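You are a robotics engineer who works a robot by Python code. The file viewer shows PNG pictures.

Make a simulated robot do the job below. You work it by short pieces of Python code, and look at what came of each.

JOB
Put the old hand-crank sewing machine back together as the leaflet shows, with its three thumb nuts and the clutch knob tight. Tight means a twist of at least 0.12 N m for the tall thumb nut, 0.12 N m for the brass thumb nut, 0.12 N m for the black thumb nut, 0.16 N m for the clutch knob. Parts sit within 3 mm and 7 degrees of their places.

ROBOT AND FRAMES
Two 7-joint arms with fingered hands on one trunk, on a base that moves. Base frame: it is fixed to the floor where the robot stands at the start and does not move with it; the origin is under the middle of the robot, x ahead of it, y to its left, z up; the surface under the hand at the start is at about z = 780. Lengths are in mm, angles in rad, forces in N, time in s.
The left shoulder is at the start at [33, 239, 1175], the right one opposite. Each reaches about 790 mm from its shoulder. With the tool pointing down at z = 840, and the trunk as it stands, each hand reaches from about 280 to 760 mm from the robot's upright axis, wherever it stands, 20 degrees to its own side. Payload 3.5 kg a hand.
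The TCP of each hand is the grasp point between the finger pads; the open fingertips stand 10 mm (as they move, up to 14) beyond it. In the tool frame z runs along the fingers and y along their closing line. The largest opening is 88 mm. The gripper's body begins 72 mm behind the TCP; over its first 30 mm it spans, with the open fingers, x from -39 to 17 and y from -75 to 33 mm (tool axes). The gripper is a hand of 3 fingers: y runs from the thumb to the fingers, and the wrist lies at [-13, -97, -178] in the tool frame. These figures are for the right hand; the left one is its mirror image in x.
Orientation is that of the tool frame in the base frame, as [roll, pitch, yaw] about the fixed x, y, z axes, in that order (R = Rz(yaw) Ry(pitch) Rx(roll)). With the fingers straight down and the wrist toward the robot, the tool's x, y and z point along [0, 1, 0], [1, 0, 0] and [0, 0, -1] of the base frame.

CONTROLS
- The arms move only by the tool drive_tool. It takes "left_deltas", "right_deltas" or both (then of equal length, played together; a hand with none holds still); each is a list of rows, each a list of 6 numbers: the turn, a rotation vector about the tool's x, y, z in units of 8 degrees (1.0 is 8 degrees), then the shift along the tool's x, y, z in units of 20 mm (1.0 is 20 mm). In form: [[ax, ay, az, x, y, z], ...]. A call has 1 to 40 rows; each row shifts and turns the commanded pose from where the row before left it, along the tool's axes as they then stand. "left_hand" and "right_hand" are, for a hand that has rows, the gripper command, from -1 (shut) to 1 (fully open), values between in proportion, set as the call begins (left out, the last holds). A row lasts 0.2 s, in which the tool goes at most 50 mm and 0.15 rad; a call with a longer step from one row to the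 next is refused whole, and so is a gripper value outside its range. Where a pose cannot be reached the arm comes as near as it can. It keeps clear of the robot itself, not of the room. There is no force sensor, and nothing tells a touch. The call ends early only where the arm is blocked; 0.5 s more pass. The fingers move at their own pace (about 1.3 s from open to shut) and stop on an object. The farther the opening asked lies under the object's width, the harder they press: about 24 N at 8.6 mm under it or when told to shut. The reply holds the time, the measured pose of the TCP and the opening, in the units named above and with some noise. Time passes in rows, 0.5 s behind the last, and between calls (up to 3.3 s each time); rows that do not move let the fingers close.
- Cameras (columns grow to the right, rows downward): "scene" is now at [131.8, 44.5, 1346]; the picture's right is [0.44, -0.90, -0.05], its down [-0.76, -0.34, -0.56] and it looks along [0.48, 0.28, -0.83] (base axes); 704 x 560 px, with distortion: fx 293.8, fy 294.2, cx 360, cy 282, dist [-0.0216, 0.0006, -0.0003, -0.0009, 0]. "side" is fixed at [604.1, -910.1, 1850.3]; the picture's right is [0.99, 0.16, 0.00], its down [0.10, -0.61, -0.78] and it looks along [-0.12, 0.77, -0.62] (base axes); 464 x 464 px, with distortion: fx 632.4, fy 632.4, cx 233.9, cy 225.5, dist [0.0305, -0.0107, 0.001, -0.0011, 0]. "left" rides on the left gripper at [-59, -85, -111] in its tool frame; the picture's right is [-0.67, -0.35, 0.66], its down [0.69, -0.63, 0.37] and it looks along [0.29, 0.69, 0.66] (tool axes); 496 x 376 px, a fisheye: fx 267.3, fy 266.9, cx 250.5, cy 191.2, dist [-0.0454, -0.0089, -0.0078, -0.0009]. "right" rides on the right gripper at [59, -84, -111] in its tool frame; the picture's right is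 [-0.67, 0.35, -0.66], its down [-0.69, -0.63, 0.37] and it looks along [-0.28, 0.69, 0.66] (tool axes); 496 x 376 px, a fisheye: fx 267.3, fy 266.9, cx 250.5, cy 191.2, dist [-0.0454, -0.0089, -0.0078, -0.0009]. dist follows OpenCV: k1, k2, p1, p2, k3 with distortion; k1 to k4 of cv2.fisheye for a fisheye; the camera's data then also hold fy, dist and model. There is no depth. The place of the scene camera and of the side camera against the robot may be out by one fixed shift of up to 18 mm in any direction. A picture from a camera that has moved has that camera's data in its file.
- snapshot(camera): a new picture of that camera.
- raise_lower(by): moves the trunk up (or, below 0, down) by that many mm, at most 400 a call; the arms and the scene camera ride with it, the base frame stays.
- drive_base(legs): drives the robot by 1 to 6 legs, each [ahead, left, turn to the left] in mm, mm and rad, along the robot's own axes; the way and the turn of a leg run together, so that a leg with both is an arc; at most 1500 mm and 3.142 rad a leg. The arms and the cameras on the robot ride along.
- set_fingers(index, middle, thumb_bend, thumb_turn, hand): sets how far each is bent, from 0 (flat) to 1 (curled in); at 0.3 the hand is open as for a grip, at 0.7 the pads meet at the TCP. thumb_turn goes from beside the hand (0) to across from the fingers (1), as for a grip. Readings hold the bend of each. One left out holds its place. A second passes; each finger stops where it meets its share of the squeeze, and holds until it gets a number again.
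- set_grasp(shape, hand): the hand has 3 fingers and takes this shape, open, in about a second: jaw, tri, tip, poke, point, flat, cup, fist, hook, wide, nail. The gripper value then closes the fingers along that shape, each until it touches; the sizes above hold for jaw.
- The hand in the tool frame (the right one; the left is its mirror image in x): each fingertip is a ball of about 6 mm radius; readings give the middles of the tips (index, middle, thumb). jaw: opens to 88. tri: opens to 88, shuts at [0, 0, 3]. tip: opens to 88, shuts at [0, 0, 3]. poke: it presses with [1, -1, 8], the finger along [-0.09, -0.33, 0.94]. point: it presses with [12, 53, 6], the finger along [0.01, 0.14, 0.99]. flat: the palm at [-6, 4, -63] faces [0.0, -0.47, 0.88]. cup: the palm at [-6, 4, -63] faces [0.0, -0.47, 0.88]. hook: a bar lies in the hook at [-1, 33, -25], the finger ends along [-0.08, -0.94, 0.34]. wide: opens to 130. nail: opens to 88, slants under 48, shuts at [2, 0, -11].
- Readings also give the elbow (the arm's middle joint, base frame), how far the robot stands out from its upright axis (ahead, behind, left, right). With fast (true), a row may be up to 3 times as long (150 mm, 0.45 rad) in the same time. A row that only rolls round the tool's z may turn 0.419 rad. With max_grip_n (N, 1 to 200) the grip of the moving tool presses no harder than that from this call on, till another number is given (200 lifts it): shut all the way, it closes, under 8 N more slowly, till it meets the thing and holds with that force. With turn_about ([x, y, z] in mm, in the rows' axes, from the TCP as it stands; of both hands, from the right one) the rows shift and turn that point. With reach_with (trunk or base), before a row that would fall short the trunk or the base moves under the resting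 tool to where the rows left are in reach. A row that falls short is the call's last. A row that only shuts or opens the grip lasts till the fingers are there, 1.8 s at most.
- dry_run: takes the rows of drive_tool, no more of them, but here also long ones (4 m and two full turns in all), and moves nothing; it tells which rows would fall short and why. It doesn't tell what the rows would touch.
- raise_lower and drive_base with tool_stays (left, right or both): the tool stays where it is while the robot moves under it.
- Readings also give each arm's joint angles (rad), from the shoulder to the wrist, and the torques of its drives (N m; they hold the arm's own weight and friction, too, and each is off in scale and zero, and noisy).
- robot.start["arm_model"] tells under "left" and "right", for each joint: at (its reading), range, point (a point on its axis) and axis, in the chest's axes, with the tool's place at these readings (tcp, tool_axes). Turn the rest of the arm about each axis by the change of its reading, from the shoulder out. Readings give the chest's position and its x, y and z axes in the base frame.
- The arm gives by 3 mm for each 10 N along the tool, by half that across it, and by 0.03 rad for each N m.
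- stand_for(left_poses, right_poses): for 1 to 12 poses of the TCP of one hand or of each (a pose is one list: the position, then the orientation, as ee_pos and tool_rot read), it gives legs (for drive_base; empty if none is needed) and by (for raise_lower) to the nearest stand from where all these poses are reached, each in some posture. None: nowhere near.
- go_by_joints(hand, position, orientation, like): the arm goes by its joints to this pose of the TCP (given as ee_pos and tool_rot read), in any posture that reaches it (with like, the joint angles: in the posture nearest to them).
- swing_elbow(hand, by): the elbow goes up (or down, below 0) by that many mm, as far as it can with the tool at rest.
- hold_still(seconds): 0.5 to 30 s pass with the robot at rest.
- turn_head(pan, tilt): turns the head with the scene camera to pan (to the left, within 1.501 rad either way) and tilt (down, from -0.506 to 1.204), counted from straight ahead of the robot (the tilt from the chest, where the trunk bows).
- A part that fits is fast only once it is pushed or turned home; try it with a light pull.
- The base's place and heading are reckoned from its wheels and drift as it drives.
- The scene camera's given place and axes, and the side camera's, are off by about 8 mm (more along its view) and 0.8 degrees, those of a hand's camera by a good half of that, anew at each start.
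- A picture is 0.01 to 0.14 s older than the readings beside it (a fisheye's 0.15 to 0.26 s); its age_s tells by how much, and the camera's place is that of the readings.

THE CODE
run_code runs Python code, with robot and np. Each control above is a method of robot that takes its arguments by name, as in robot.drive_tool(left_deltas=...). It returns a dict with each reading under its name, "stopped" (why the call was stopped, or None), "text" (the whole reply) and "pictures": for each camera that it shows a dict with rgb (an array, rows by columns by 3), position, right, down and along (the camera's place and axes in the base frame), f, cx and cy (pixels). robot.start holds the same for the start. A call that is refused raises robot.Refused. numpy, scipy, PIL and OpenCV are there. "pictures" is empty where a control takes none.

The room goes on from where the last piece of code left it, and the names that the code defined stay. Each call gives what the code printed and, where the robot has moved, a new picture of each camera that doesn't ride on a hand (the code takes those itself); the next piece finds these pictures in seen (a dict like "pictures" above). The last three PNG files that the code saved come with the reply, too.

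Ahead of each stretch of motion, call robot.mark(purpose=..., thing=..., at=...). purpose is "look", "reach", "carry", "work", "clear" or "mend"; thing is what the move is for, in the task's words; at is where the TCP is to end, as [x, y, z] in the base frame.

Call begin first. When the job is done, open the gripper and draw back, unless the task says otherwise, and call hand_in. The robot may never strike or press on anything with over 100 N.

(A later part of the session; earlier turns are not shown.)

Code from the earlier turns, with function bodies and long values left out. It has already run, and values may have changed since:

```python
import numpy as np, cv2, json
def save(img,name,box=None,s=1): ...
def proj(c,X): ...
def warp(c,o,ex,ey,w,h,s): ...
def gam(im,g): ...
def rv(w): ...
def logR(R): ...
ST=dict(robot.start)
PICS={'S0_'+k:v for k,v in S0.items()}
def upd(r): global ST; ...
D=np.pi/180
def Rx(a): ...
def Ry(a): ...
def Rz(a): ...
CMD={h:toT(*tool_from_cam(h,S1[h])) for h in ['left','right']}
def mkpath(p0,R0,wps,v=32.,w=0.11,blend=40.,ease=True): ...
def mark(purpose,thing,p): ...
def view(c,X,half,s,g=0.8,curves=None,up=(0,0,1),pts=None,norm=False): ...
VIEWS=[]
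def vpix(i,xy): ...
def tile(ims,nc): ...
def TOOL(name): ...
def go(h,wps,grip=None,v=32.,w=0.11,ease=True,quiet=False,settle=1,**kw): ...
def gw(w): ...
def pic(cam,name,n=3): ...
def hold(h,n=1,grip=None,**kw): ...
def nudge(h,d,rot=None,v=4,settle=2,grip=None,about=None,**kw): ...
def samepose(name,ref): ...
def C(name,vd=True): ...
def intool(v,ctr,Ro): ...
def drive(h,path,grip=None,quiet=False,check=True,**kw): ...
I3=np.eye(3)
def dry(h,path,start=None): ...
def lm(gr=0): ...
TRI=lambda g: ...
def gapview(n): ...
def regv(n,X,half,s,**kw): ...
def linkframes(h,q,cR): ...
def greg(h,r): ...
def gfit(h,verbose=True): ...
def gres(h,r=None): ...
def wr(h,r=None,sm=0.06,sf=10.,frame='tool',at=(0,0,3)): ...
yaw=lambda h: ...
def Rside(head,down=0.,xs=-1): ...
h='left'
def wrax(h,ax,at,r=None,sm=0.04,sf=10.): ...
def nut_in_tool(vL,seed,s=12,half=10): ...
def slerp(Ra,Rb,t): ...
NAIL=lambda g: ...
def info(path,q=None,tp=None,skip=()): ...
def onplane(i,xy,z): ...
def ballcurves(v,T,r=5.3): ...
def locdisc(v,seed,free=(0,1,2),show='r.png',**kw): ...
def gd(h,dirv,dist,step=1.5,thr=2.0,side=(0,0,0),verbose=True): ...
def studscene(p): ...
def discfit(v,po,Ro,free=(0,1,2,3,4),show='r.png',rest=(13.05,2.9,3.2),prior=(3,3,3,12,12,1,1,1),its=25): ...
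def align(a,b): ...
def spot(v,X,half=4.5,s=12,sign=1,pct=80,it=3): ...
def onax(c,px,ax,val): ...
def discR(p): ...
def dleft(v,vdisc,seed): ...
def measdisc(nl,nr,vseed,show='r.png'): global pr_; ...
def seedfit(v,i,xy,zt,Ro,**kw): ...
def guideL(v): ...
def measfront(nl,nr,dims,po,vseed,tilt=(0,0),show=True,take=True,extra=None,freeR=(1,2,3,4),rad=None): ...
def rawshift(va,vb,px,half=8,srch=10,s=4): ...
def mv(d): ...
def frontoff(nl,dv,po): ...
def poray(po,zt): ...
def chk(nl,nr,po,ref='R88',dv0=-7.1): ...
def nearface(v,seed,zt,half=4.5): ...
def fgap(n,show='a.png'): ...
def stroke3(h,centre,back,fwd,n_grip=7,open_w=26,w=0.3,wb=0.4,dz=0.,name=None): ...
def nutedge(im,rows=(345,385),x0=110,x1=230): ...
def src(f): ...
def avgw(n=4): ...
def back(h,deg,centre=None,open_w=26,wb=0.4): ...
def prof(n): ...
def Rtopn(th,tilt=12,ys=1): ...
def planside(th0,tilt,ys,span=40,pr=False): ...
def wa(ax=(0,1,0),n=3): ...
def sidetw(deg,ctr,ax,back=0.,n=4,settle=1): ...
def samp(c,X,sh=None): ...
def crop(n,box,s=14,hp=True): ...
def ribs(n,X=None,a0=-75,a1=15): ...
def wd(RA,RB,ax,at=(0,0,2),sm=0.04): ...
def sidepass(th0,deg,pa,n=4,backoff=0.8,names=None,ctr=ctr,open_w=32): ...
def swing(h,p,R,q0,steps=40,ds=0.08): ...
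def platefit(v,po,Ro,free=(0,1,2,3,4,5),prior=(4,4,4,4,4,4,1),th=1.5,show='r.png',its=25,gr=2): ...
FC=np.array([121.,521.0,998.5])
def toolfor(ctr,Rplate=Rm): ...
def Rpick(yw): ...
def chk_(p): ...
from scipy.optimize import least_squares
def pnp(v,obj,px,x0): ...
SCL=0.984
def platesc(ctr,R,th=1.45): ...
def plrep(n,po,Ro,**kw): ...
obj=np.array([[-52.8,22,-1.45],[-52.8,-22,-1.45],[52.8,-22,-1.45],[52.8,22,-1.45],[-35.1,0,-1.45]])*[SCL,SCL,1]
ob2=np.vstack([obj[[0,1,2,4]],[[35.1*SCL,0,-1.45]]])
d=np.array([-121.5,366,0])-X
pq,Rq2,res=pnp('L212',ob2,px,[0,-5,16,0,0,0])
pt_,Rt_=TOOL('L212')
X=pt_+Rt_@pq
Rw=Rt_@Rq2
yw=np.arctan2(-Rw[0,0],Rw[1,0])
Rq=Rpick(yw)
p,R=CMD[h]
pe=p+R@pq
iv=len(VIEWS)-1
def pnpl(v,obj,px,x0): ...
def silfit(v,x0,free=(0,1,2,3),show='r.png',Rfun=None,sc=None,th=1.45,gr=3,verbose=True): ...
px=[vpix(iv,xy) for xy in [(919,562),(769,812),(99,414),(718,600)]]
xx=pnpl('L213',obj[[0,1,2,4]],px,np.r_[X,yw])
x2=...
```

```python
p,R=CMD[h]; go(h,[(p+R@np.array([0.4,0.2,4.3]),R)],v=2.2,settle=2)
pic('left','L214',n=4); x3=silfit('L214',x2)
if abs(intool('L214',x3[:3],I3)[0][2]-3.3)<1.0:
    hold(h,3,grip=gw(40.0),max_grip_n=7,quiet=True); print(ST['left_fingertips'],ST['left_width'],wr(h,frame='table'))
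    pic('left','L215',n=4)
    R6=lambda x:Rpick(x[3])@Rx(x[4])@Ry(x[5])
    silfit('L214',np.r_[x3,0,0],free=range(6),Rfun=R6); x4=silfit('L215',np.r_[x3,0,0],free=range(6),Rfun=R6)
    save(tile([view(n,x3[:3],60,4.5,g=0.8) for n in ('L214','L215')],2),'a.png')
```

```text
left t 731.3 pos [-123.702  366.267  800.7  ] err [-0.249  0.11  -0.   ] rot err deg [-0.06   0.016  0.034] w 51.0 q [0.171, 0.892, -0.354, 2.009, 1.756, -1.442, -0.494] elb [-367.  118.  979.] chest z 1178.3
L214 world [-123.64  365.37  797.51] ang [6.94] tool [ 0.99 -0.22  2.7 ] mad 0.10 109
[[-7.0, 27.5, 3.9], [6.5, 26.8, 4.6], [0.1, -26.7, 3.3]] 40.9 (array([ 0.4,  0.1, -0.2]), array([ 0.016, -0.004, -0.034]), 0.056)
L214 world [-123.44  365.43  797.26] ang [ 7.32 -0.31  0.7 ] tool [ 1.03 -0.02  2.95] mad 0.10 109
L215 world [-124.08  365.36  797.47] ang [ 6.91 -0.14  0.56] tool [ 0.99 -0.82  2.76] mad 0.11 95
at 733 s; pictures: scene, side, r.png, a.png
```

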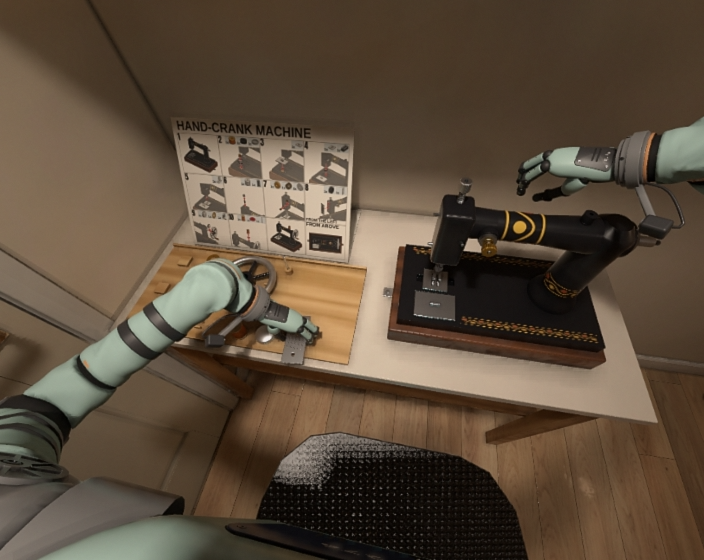

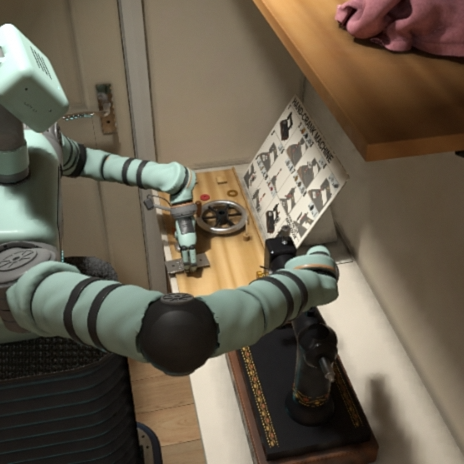

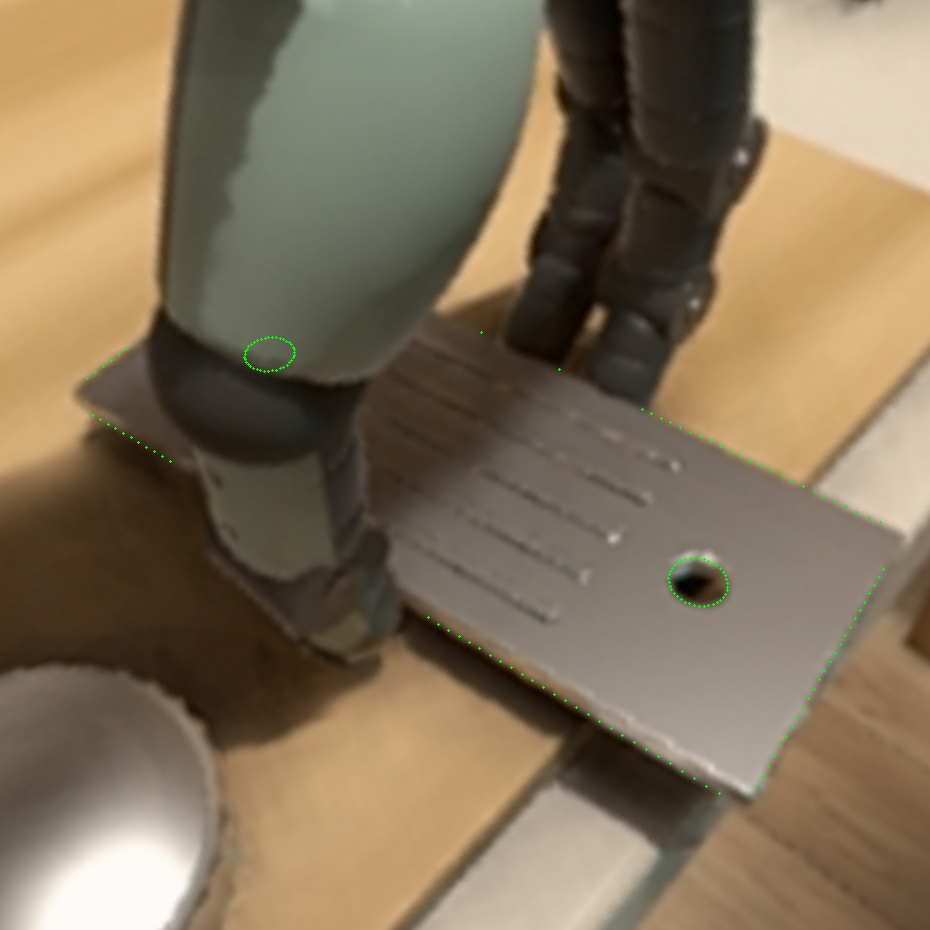

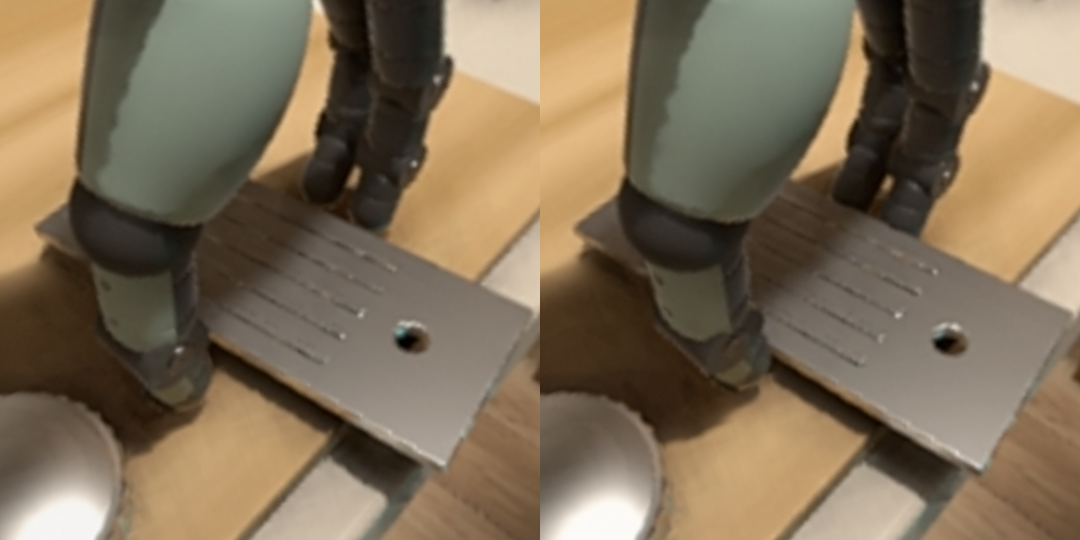

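```python
def plt(n,x,show='r.png'):
    x=silfit(n,x,free=range(6),Rfun=R6,show=show,verbose=False); pt_,Rt_=TOOL(n); a=Rt_.T@(x[:3]-pt_); b=Rt_.T@R6(x); print(n,'in tool',a.round(2),(logR(b)/D).round(1)); return a,b
def plin(n,a,b,show='r.png',**kw):
    pt_,Rt_=TOOL(n); R0_=Rt_@b; Rf_=lambda x:R0_@rv(x[3:6]); x=silfit(n,np.r_[pt_+Rt_@a,0,0,0],free=range(6),Rfun=Rf_,show=show,verbose=False,**kw)
    a=Rt_.T@(x[:3]-pt_); b=Rt_.T@Rf_(x); print(n,'in tool',a.round(2),(logR(b)/D).round(1)); return a,b
pf,Rf=plt('L215',x4)
hold(h,3,grip=gw(36.3),max_grip_n=6,quiet=True); print(ST['left_fingertips'],ST['left_width']); pic('left','L216',n=3); pf,Rf=plin('L216',pf,Rf)
if abs(logR(Rf)[0])<3*D:
    mark('carry','face plate',FC)
    p,R=CMD[h]; drive(h,[(p+[0,0,2.5],R),(p+[0,0,6],R),(p+[0,0,6],R)],quiet=True); pic('left','L217',n=3); print(ST['left_fingertips'],ST['left_width'],wr(h,frame='table'))
    upd(robot.hold_still(seconds=2.0)); pic('left','L218',n=3); print(ST['left_fingertips'],ST['left_width'])
    pf,Rf=plin('L217',pf,Rf); pf,Rf=plin('L218',pf,Rf)
    save(tile([view(n,TOOL(n)[0],60,4.5,g=0.8) for n in ('L217','L218')],2),'a.png')
```

```text
L215 in tool [ 0.99 -0.8   2.8 ] [-0.2  0.6  0.5]
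[[-7.7, 25.3, 3.5], [6.9, 25.7, 3.2], [0.1, -25.9, 2.7]] 39.7
L216 in tool [ 1.04 -0.65  2.86] [-0.3  0.8  0.1]
[[-7.7, 25.3, 3.5], [6.9, 25.7, 3.2], [0.1, -25.9, 2.7]] 39.8 (array([-0.1,  1. , -1.4]), array([-0.036, -0.005, -0.011]), 0.056)
[[-7.7, 25.3, 3.5], [6.9, 25.7, 3.2], [0.1, -25.9, 2.7]] 39.8
L217 in tool [ 1.2  -1.16  2.6 ] [0.6 0.5 0.6]
L218 in tool [ 0.69 -2.24  1.2 ] [ 2.3 -1.3  1.7]
at 736 s; pictures: scene, side, r.png, a.png
```

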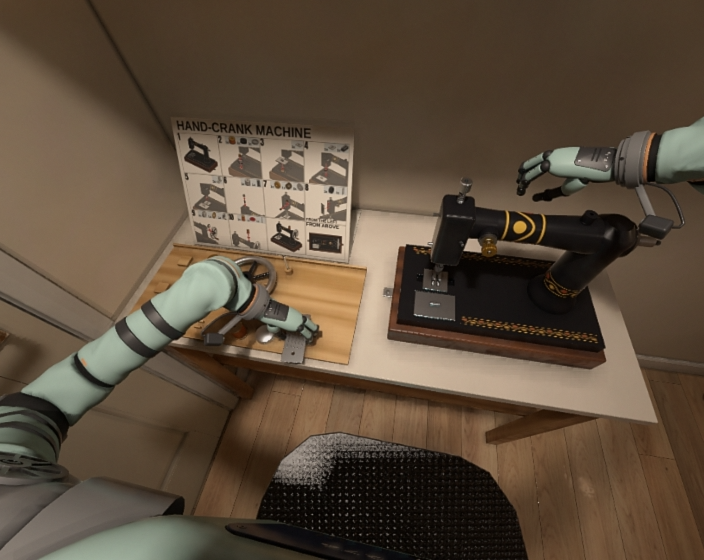

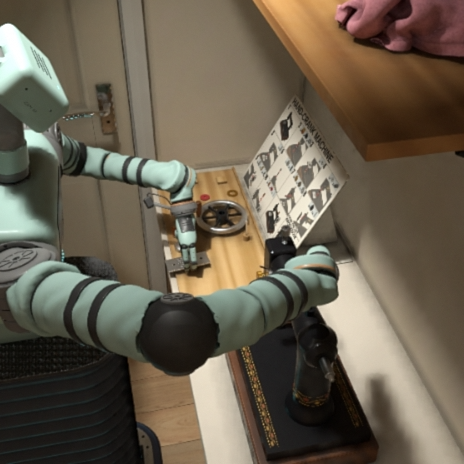

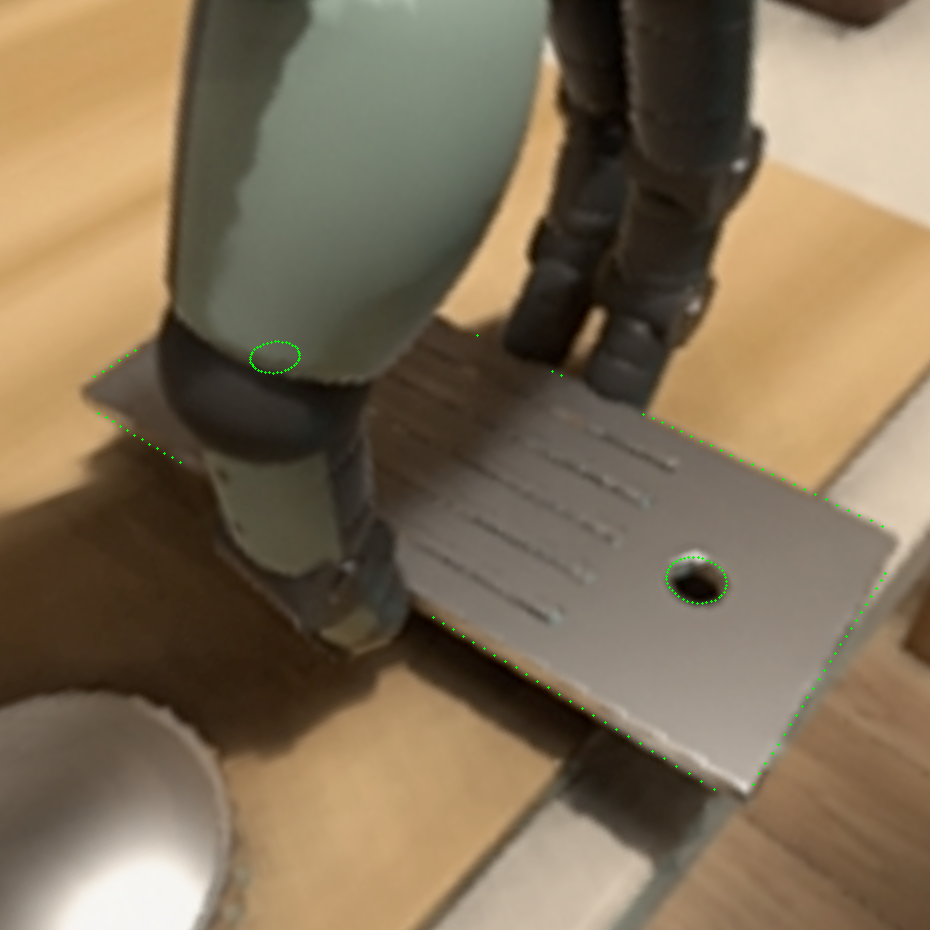

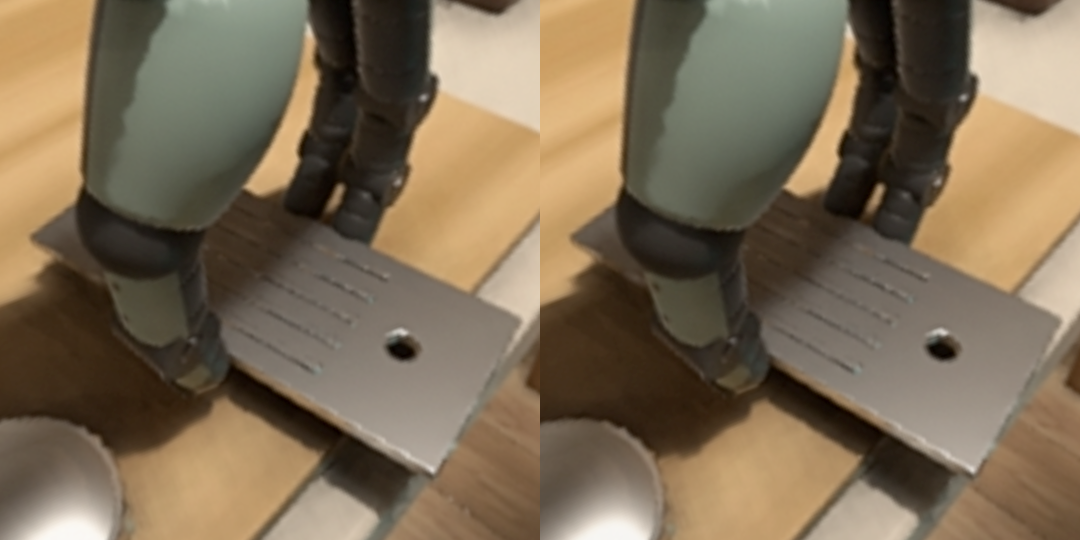

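```python
pf,Rf=np.array([1.0,-0.65,2.9]),rv(np.array([0.,0.5,0.3])*D)
def pshift(na,nb,pts=((-34.6,0,-1.45),(-18,-7,-1.45),(-18,10,-1.45))):
    pt_,Rt_=TOOL(na); out=[]
    for q in pts:
        uv=proj(C(na),pt_+Rt_@(pf+Rf@np.array(q)))[0]; x,y=int(round(uv[0])),int(round(uv[1])); w=9
        A=cv2.resize(PICS[na]['rgb'][y-w:y+w,x-w:x+w].mean(2).astype(np.float32),None,fx=8,fy=8,interpolation=cv2.INTER_CUBIC)
        B=cv2.resize(PICS[nb]['rgb'][y-w-5:y+w+5,x-w-5:x+w+5].mean(2).astype(np.float32),None,fx=8,fy=8,interpolation=cv2.INTER_CUBIC)
        r=cv2.matchTemplate(B,A,cv2.TM_CCOEFF_NORMED); j,i=np.unravel_index(r.argmax(),r.shape); out.append((i/8-5,j/8-5,round(float(r.max()),2)))
    print(na,nb,out)
pshift('L216','L217'); pshift('L217','L218')
pm_,Rm_=toolfor(FC-[40,0,0]); p,R=CMD[h]
pb=mkpath(p,R,[(p+[0,0,30],R,14),(np.array([-35,460,925]),slerp(R,Rm_,0.55)),(pm_-[28,0,0],Rm_),(pm_,Rm_,10)],v=30,w=0.11); pb+=[pb[-1]]
info(pb,tp=TRI(52),skip=('tray',)); print(dry(h,pb),len(pb))
```

```text
L216 L217 [(np.float64(0.125), np.float64(0.875), 0.98), (np.float64(-4.375), np.float64(4.5), 0.92), (np.float64(-3.25), np.float64(3.375), 0.49)]
L217 L218 [(np.float64(0.0), np.float64(0.0), 1.0), (np.float64(0.0), np.float64(0.0), 0.99), (np.float64(0.0), np.float64(0.0), 0.99)]
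27 ok True [ 0.46  0.56 -0.51  1.83  1.49 -0.35  0.98] mg 0.46 (row 2, q4) min|q6| 0.35 elb [-274.  201.  940.]
clear: [('table', (18.1, 'index', 0)), ('head', (34.0, 'middle', 25)), ('pinhi', (39.2, 'index', 26)), ('pinlo', (42.5, 'middle', 26))] | IK fail [] q end [ 0.461  0.562 -0.511  1.833  1.486 -0.353  0.976] mg 0.46
every row is in reach 27
at 736 s; pictures: scene, side
```

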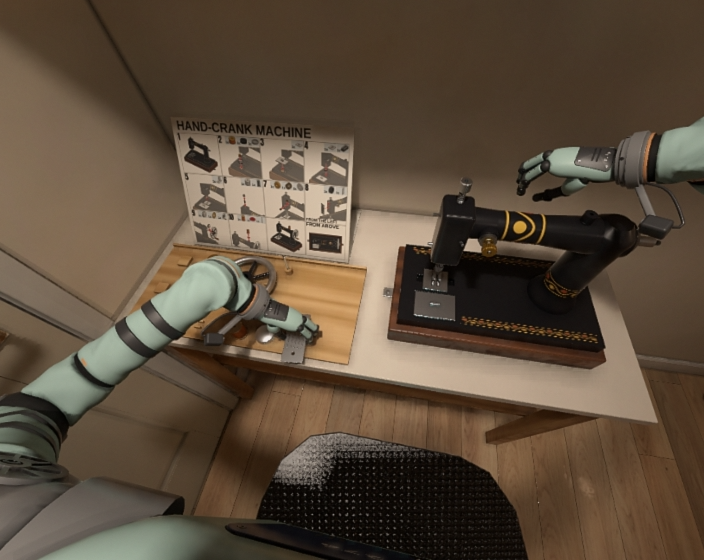

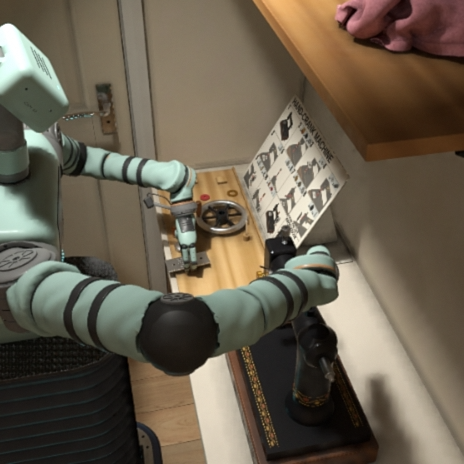

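```python
drive(h,pb); print(ST['left_fingertips'],ST['left_width'])
pic('left','L219',n=5); pshift('L218','L219'); pic('scene','S21',n=3)
save(view('L219',FC-[20,0,0],(62,75),6.5,g=0.7),'a.png'); iv=len(VIEWS)-1
```

```text
left t 742.1 pos [  78.401  522.345 1000.2  ] err [0.31  0.69  0.729] rot err deg [ 0.09  -0.021 -0.011] w 35.6 q [0.443, 0.522, -0.473, 1.847, 1.443, -0.407, 1.012] elb [-269.  195.  932.] chest z 1178.0
[[-8.3, 23.7, 3.3], [6.9, 24.2, 3.0], [0.3, -25.3, 3.2]] 35.6
L218 L219 [(np.float64(5.0), np.float64(5.0), 0.44), (np.float64(5.0), np.float64(5.0), -0.01), (np.float64(-5.0), np.float64(-1.25), 0.27)]
at 742 s; pictures: scene, side, a.png
```

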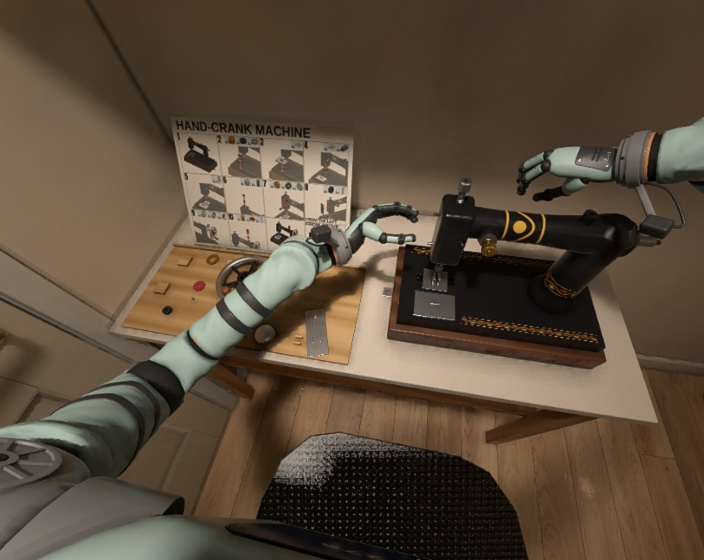

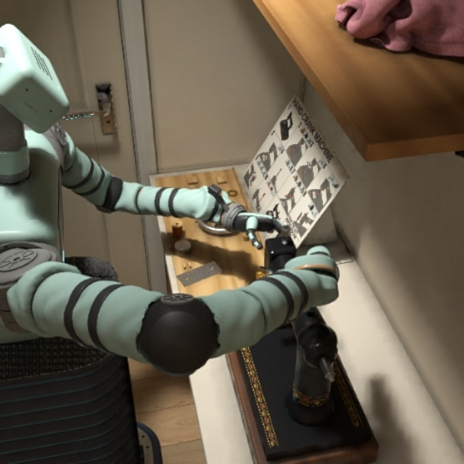

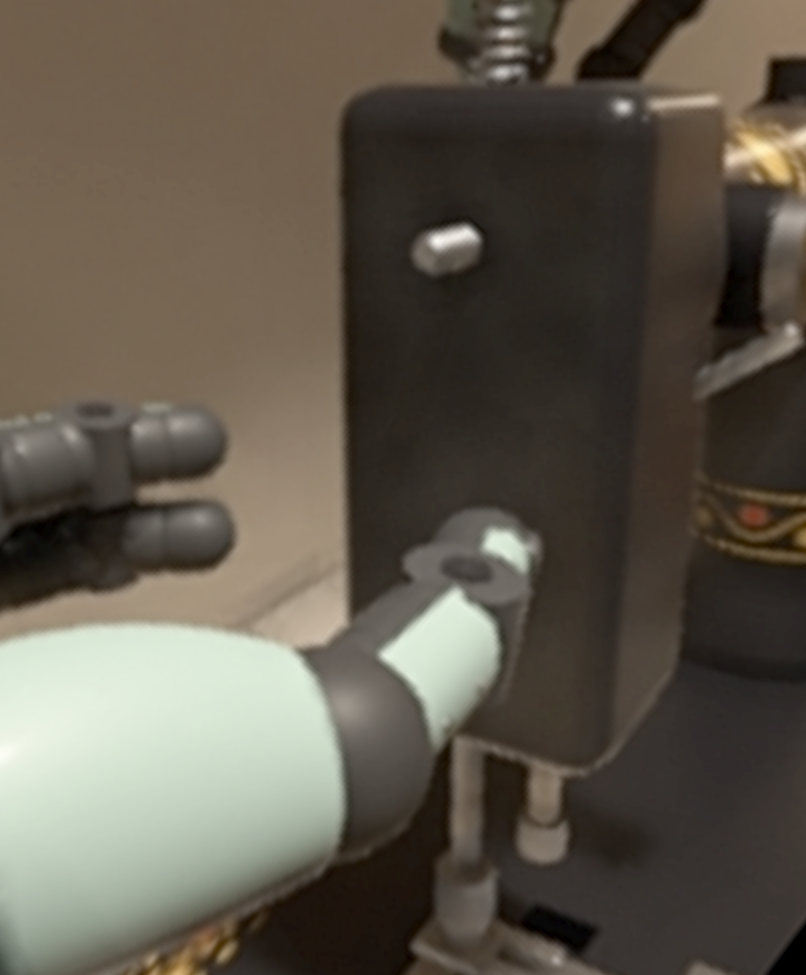

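```python
pic('scene','S22',n=6); pic('right','R129',n=4); samepose('R129','R52'); c=C('S22')
save(gam(warp(c,np.array([-220,500,789.5]),np.array([1,0,0.]),np.array([0,-1.,0]),240,200,4),0.8),'c.png')
save(view('R129',[-85,395,789],(70,70),5,g=0.8),'a.png')
```

```text
at 742 s; pictures: c.png, a.png
```

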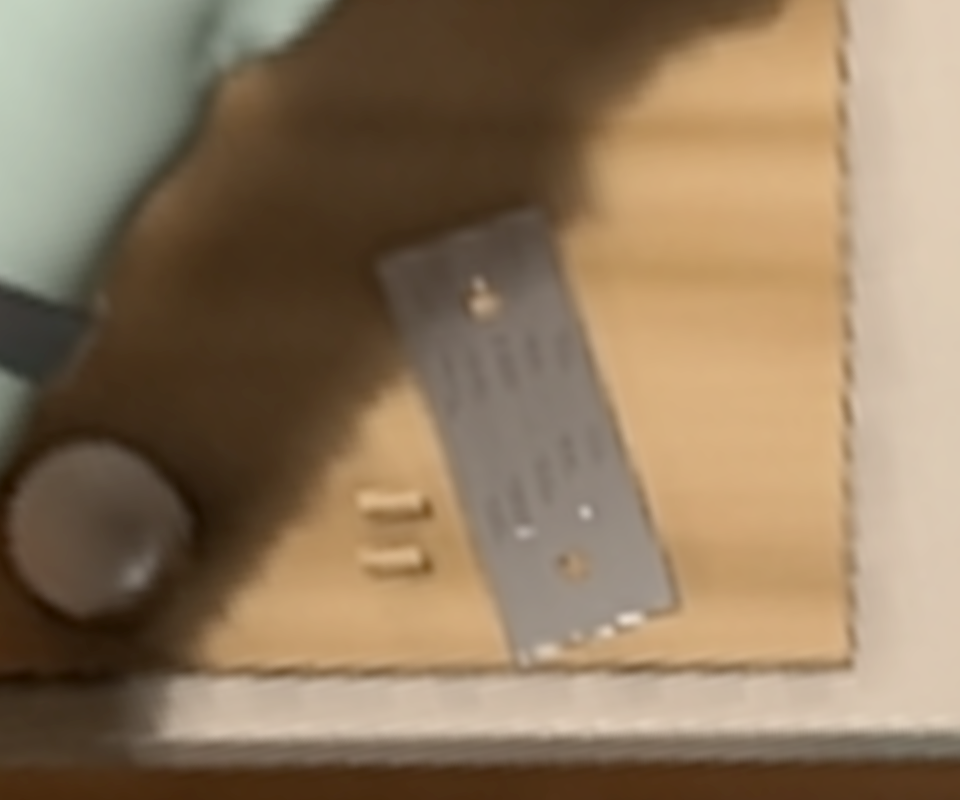

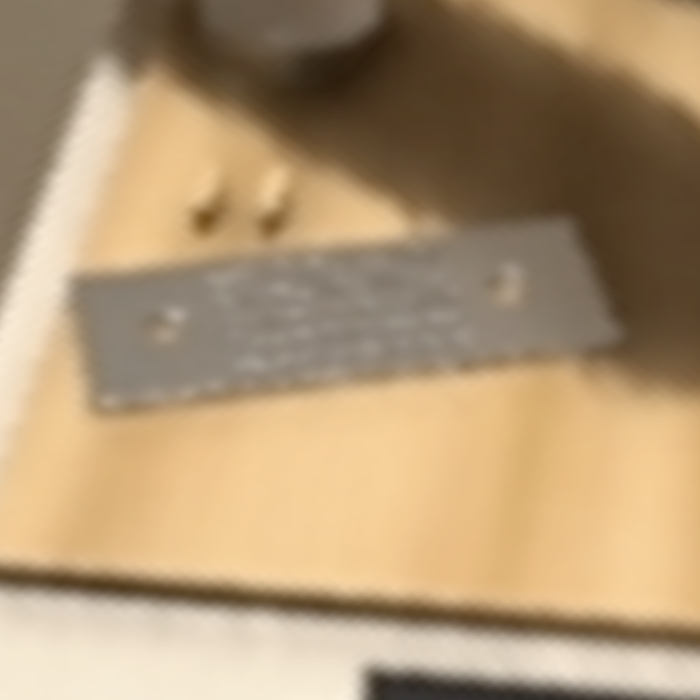

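```python
PL=np.array([-89,390,788.3]); yw=18.8*D; Rp=Rpick(yw); p,R=CMD[h]; G=PL+Rp[:,0]*17
pth=mkpath(p,R,[(p-[35,5,0],R),(np.array([-35,460,915]),slerp(R,Rp,0.6)),(G+[0,0,32],Rp)],w=0.14,v=38); pth+=[pth[-1]]
info(pth,tp=TRI(50),skip=('tray',))
mark('mend','face plate',G+[0,0,-5]); drive(h,pth)
upd(robot.set_grasp(shape='nail',hand='left'))
go(h,[(G+[0,0,9],Rp)],grip=gw(47),v=5,settle=3)
pic('left','L220',n=3); print(ST['left_fingertips'])
po,Ro=intool('L220',PL,Rp); pf,Rf=plrep('L220',po,Ro,free=(0,1,2,5))
```

```text
18 ok True [ 0.35  0.94 -0.52  2.    1.61 -1.25 -0.23] mg 0.52 (row 16, q4) min|q6| 0.39 elb [-368.  161. 1000.]
clear: [('table', (28.1, 'index', 17)), ('head', (43.3, 'middle', 0)), ('pinhi', (44.5, 'index', 0)), ('pinlo', (48.2, 'middle', 0))] | IK fail [] q end [ 0.35   0.943 -0.516  1.998  1.611 -1.253 -0.226] mg 0.52
left t 745.8 pos [-95.082 406.809 820.8  ] err [-0.603  0.716  0.5  ] rot err deg [ 0.065 -0.014 -0.179] w 35.6 q [0.36, 0.956, -0.529, 2.011, 1.609, -1.243, -0.213] elb [-370.  164. 1002.] chest z 1178.0
left t 749.0 pos [-94.754 407.113 797.8  ] err [-0.276  1.02   0.5  ] rot err deg [-0.043 -0.051 -0.179] w 48.1 q [0.328, 0.909, -0.532, 1.957, 1.574, -1.225, -0.274] elb [-362.  155.  988.] chest z 1177.8
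[[-0.1, 29.8, -10.6], [6.9, -2.6, -40.1], [0.4, -31.4, -11.1]]
rfit [-17.35    1.309   7.581   0.      0.     -0.439   1.45 ] 
  sd [0.07  0.09  0.122 0.07 ] last step 0.03 sig [np.float64(11.1)] sh 
L220 in tool [-17.3   1.3   7.6] rot deg [-0.   0.2 -0.5]
  plate [-88.3 389.6 788.5] normal [-0. -0. -1.] long [-0.33   0.944  0.   ]
at 749 s; pictures: scene, side, r.png
```

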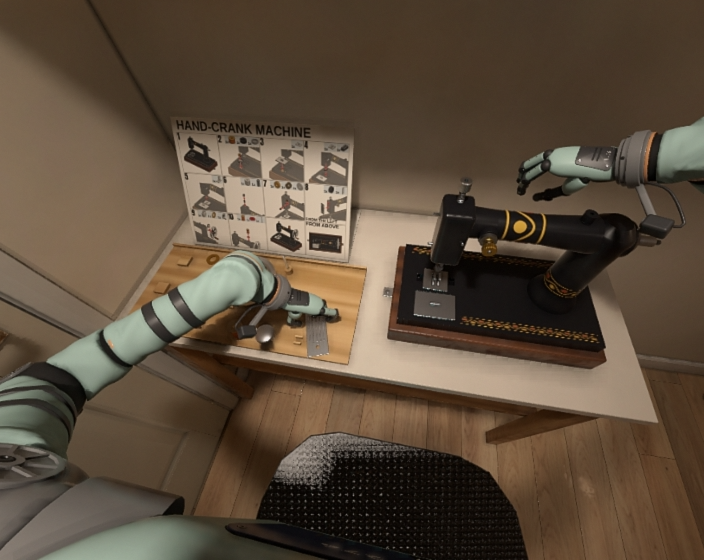

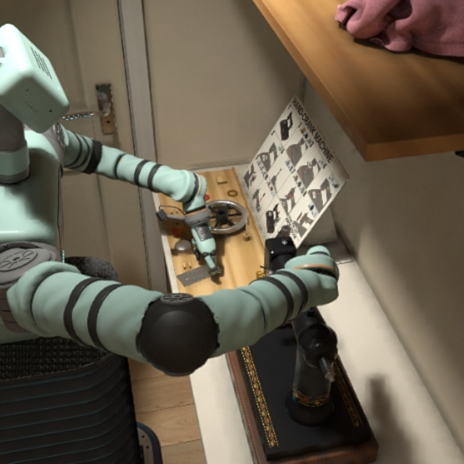

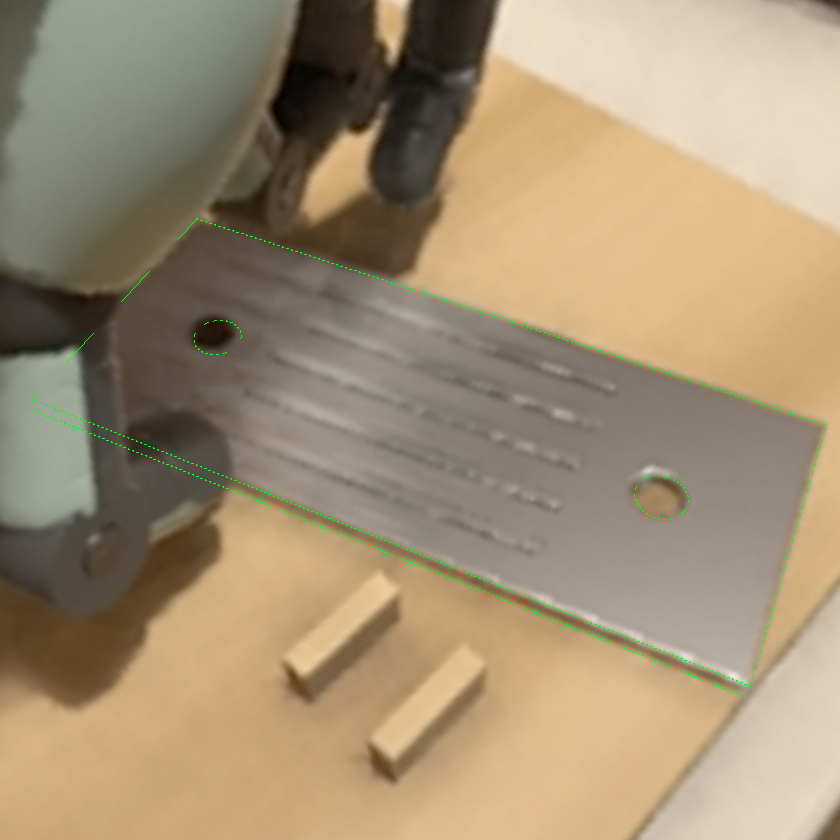

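```python
p,R=CMD[h]; go(h,[(p+R@np.array([0,1.0,10.5]),R)],v=4,settle=0,quiet=True)
gd(h,[0,0,-1],5,step=1.2,thr=1.8)
hold(h,3,grip=-1,max_grip_n=5,quiet=True); print(ST['left_fingertips'],ST['left_width'])
Rq=Rpick(8*D); PL2=np.array([-89.5,409,788.3]); z=CMD[h][0][2]
go(h,[(np.r_[(PL2+Rq[:,0]*17.3)[:2],z+0.6],Rq)],v=6,w=0.05,settle=0,quiet=True); print(ST['left_fingertips'],ST['left_width'])
hold(h,2,grip=gw(47),quiet=True)
pic('left','L221',n=3); po,Ro=intool('L221',PL2,Rq); pf,Rf=plrep('L221',po,Ro,free=(0,1,2,5))
```

```text
s 1.2 cmd [-93.5 406.4 785.6] err [-0.1 -1.4  0.3] F [ 0.3  0.4 -0.8] [-0.1, 29.8, -10.6] [0.4, -31.4, -11.1]
  s 2.4 cmd [-93.5 406.4 784.4] err [-0.7 -0.2 -0.9] F [0.1 0.  0.4] [-0.1, 29.8, -10.6] [0.4, -31.4, -11.1]
  s 3.6 cmd [-93.5 406.4 783.2] err [-0.7 -0.2  0.1] F [-1.3 -0.6  5.2] [-0.1, 29.8, -10.6] [0.4, -31.4, -11.1]
[[-1.0, 24.8, -11.0], [7.6, -3.9, -44.6], [0.1, -26.0, -11.9]] 40.0
[[-1.0, 24.8, -11.0], [7.2, -2.2, -47.9], [-1.2, -26.4, -11.5]] 39.4
rfit [-18.552  -1.271  -5.455   0.      0.     -1.816   1.45 ] 
  sd [0.059 0.061 0.078 0.047] last step 0.02 sig [np.float64(8.0)] sh 
L221 in tool [-18.6  -1.3  -5.5] rot deg [-0.3  0.  -1.7]
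  plate [-91.4 406.9 789. ] normal [-0.  0. -1.] long [-0.17   0.985  0.   ]
at 756 s; pictures: scene, side, r.png
```

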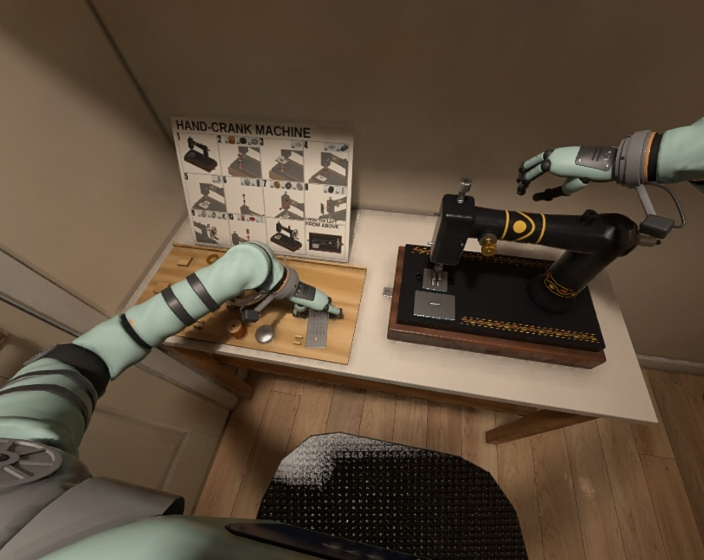

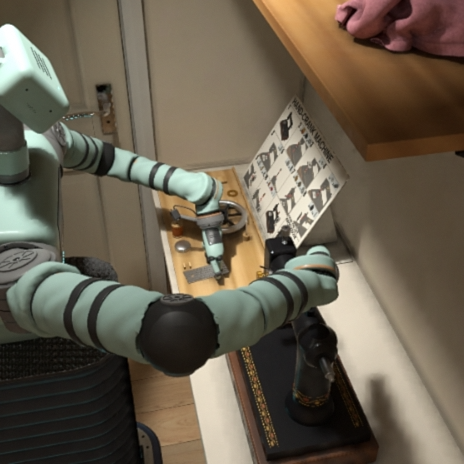

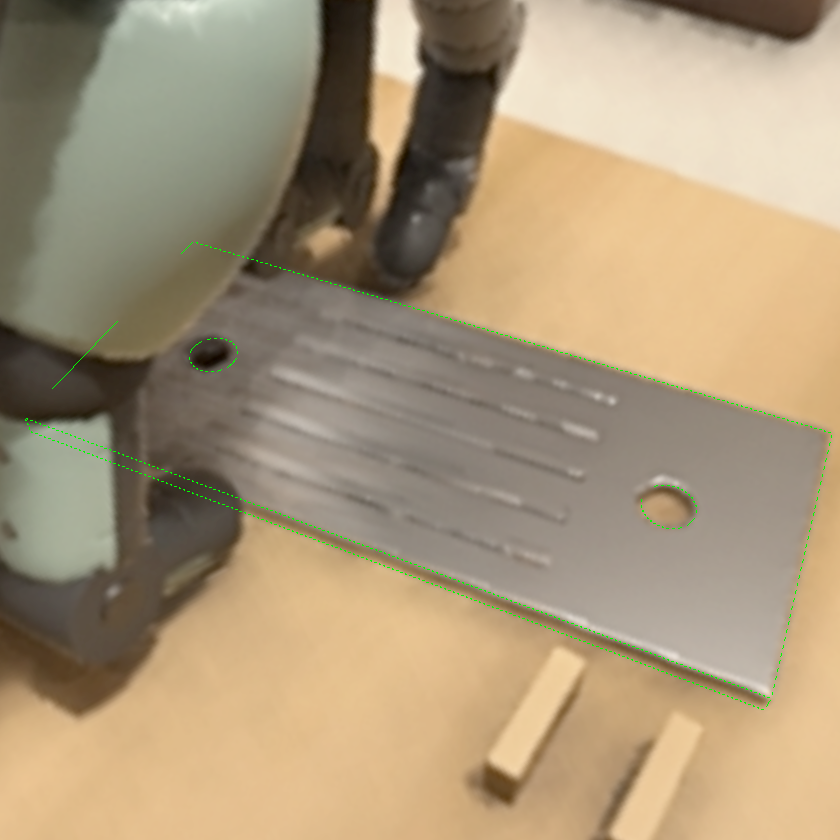

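```python
p,R=CMD[h]; Rq=R@Rz(-1.7*D); pe=p+R@np.array([-18.2+0.3,-0.6,0])
go(h,[(p+[0,0,2],R,2),(pe+[0,0,2.0],Rq,7)],settle=1,quiet=True)
pic('left','L222',n=2); pf,Rf=plrep('L222',np.array([-0.5,-0.5,-3.5]),I3,free=(0,1,2,5))
R=CMD[h][1]; gd(h,[0,0,-1],5,step=1.2,thr=2.5,side=R@np.array([pf[0]+0.2,pf[1]+0.9,0]))
pic('left','L223',n=2); pf,Rf=plrep('L223',np.array([-0.3,-0.9,-5.5]),Rf,free=(0,1,2,5))
```

```text
rfit [-0.649 -0.133 -4.244  0.     0.    -0.313  1.45 ] 
  sd [0.074 0.083 0.107 0.077] last step 0.03 sig [np.float64(9.4)] sh 
L222 in tool [-0.6 -0.1 -4.2] rot deg [ 0.   0.  -0.3]
  plate [-90.6 407.8 789.3] normal [-0.003 -0.    -1.   ] long [-0.172  0.985  0.   ]
  s 1.2 cmd [-89.2 408.  784.6] err [-0.4 -0.4  0.3] F [ 0.2  0.2 -0.3] [0.2, 29.8, -11.0] [-0.1, -29.6, -10.2]
  s 2.4 cmd [-89.2 408.  783.4] err [-0.4 -0.5  1.1] F [0.1 1.  1.7] [0.2, 29.8, -11.0] [0.8, -30.5, -10.8]
  s 3.6 cmd [-89.2 408.  782.2] err [ 0.2 -1.2  2.5] F [-0.7  0.3  4.5] [0.2, 29.8, -11.0] [1.6, -30.7, -12.0]
rfit [-0.548 -1.977 -6.593  0.     0.     0.139  1.45 ] 
  sd [0.087 0.096 0.12  0.085] last step 0.02 sig [np.float64(11.0)] sh 
L223 in tool [-0.5 -2.  -6.6] rot deg [ 0.   0.  -0.2]
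  plate [-90.5 407.5 790.3] normal [-0.003 -0.001 -1.   ] long [-0.17   0.985 -0.   ]
at 759 s; pictures: scene, side, r.png
```

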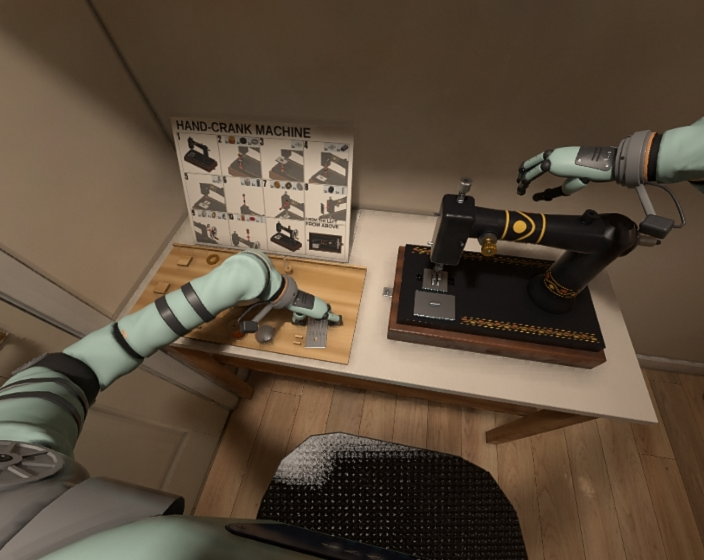

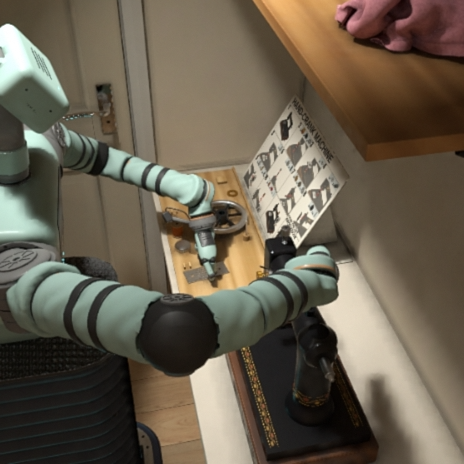

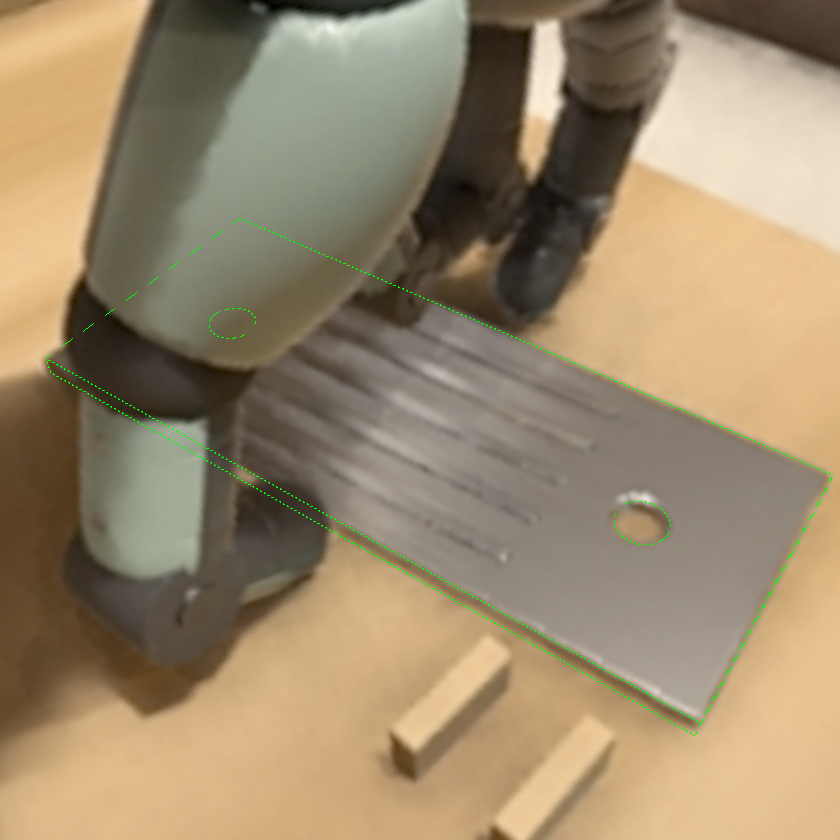

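```python
p,R=CMD[h]; Rq=Rpick(19*D); pe=np.array([-121.2,366.8,793.6])
hold(h,4,grip=-1,max_grip_n=6,quiet=True); print(ST['left_fingertips'],ST['left_width'])
d=pe-p; d[2]=0
pth=[(p+[0,0,6],R),(p+[0,0,14],R),(p+d*0.04+[0,0,21],slerp(R,Rq,.05)),(p+d*0.25+[0,0,23],slerp(R,Rq,.25)),(p+d*0.55+[0,0,23],slerp(R,Rq,.55)),(p+d*0.82+[0,0,22],slerp(R,Rq,.82)),(p+d*0.98+[0,0,18],slerp(R,Rq,.98)),(pe+[0,0,1.5],Rq),(pe,Rq)]
mark('mend','face plate',pe); drive(h,pth,check=False); print(ST['left_fingertips'],ST['left_width'],wr(h,frame='table'))
pic('left','L224',n=3); pf,Rf=plrep('L224',np.array([-0.5,-1.0,-5.0]),I3,prior=(4,4,4,4,4,5,1))
```

```text
[[-1.3, 25.1, -10.2], [6.6, -3.1, -44.2], [-0.1, -26.7, -11.3]] 38.9
left t 762.9 pos [-121.256  365.672  794.8  ] err [-0.056 -1.128  1.2  ] rot err deg [0.024 0.105 0.022] w 38.2 q [0.171, 1.005, -0.468, 2.066, 1.574, -1.161, -0.328] elb [-388.  113. 1003.] chest z 1178.6
[[-1.3, 25.1, -10.2], [6.1, -2.4, -48.5], [-0.3, -26.4, -10.5]] 38.2 (array([ 0.1,  0.3, -1.2]), array([ 0.011, -0.003, -0.034]), 0.059)
rfit [-0.268 -1.676 -5.793  3.042  6.975 -0.23   1.45 ] 
  sd [0.051 0.078 0.112 0.109 0.134 0.103] last step 0.04 sig [np.float64(13.1)] sh 
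L224 in tool [-0.3 -1.7 -5.8] rot deg [ 3.  7. -0.]
  plate [-124.   366.3  799.9] normal [-0.093  0.097 -0.991] long [-0.319  0.94   0.122]
at 763 s; pictures: scene, side, r.png
```

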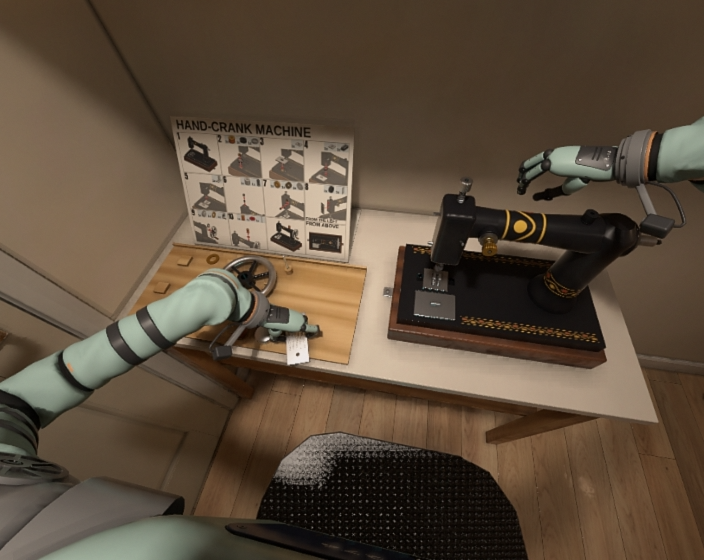

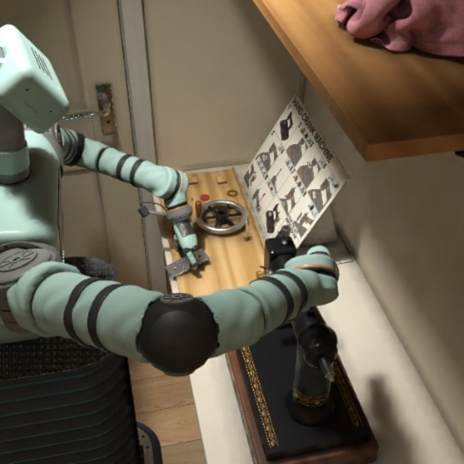

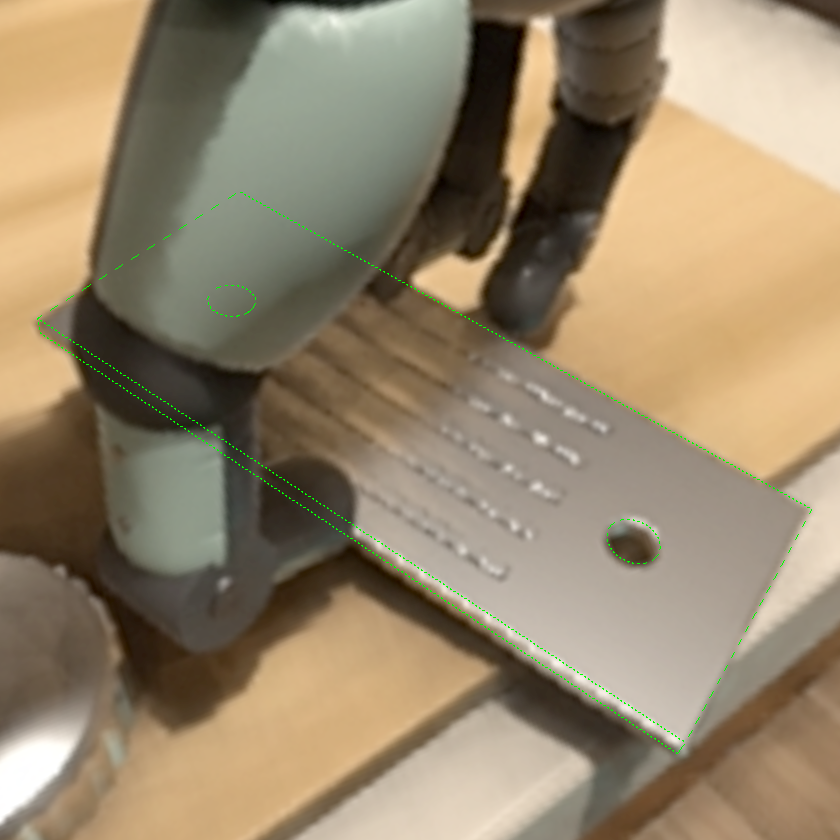

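```python
p,R=CMD[h]; p1=p+[2.2,0,-2.0]
drive(h,[(p1,R)],quiet=True); hold(h,2,grip=gw(48),quiet=True)
pic('left','L225',n=2); pf,Rf=plrep('L225',pf,I3,prior=(4,4,4,4,4,5,1)); pt_,Rt_=TOOL('L225'); PLc=pt_+Rt_@pf; Rw=Rt_@Rf; yw=np.arctan2(-Rw[0,0],Rw[1,0]); Rq=Rpick(yw)
drive(h,[(p1+[0,0,5],R),(p1+[0,0,15],R),(p1+[0,0,25],slerp(R,Rq,0.6)),(p1+[0,0,28],Rq)],quiet=True)
upd(robot.set_grasp(shape='tri',hand='left'))
mark('reach','face plate',PLc+[0,0,3])
p,R=CMD[h]; drive(h,[(p,R)]*2+mkpath(p,R,[(np.r_[PLc[:2],806],Rq)],v=4)+[(np.r_[PLc[:2],806],Rq)]*2,grip=gw(51))
pic('left','L226',n=4); x2=silfit('L226',np.r_[PLc[:2],797.5,yw]); print(ST['left_fingertips'])
```

```text
rfit [-0.337 -1.379 -5.689 -0.027  0.202 -0.033  1.45 ] 
  sd [0.051 0.078 0.093 0.098 0.125 0.093] last step 0.03 sig [np.float64(10.2)] sh 
L225 in tool [-0.3 -1.4 -5.7] rot deg [-0.   0.2 -0. ]
  plate [-121.   366.7  797.7] normal [-0.004  0.004 -1.   ] long [-0.326  0.945  0.005]
left t 769.6 pos [-120.554  366.691  805.4  ] err [ 0.402  0.002 -0.6  ] rot err deg [ 0.024  0.105 -0.014] w 52.1 q [0.183, 1.031, -0.466, 2.098, 1.587, -1.164, -0.295] elb [-387.  115. 1012.] chest z 1178.6
L226 world [-120.01  366.    798.62] ang [18.38] tool [ 0.54 -0.04  7.44] mad 0.20 109
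[[-7.0, 31.5, 2.7], [6.8, 31.3, 2.7], [0.1, -32.1, 2.6]]
at 770 s; pictures: scene, side, r.png
```

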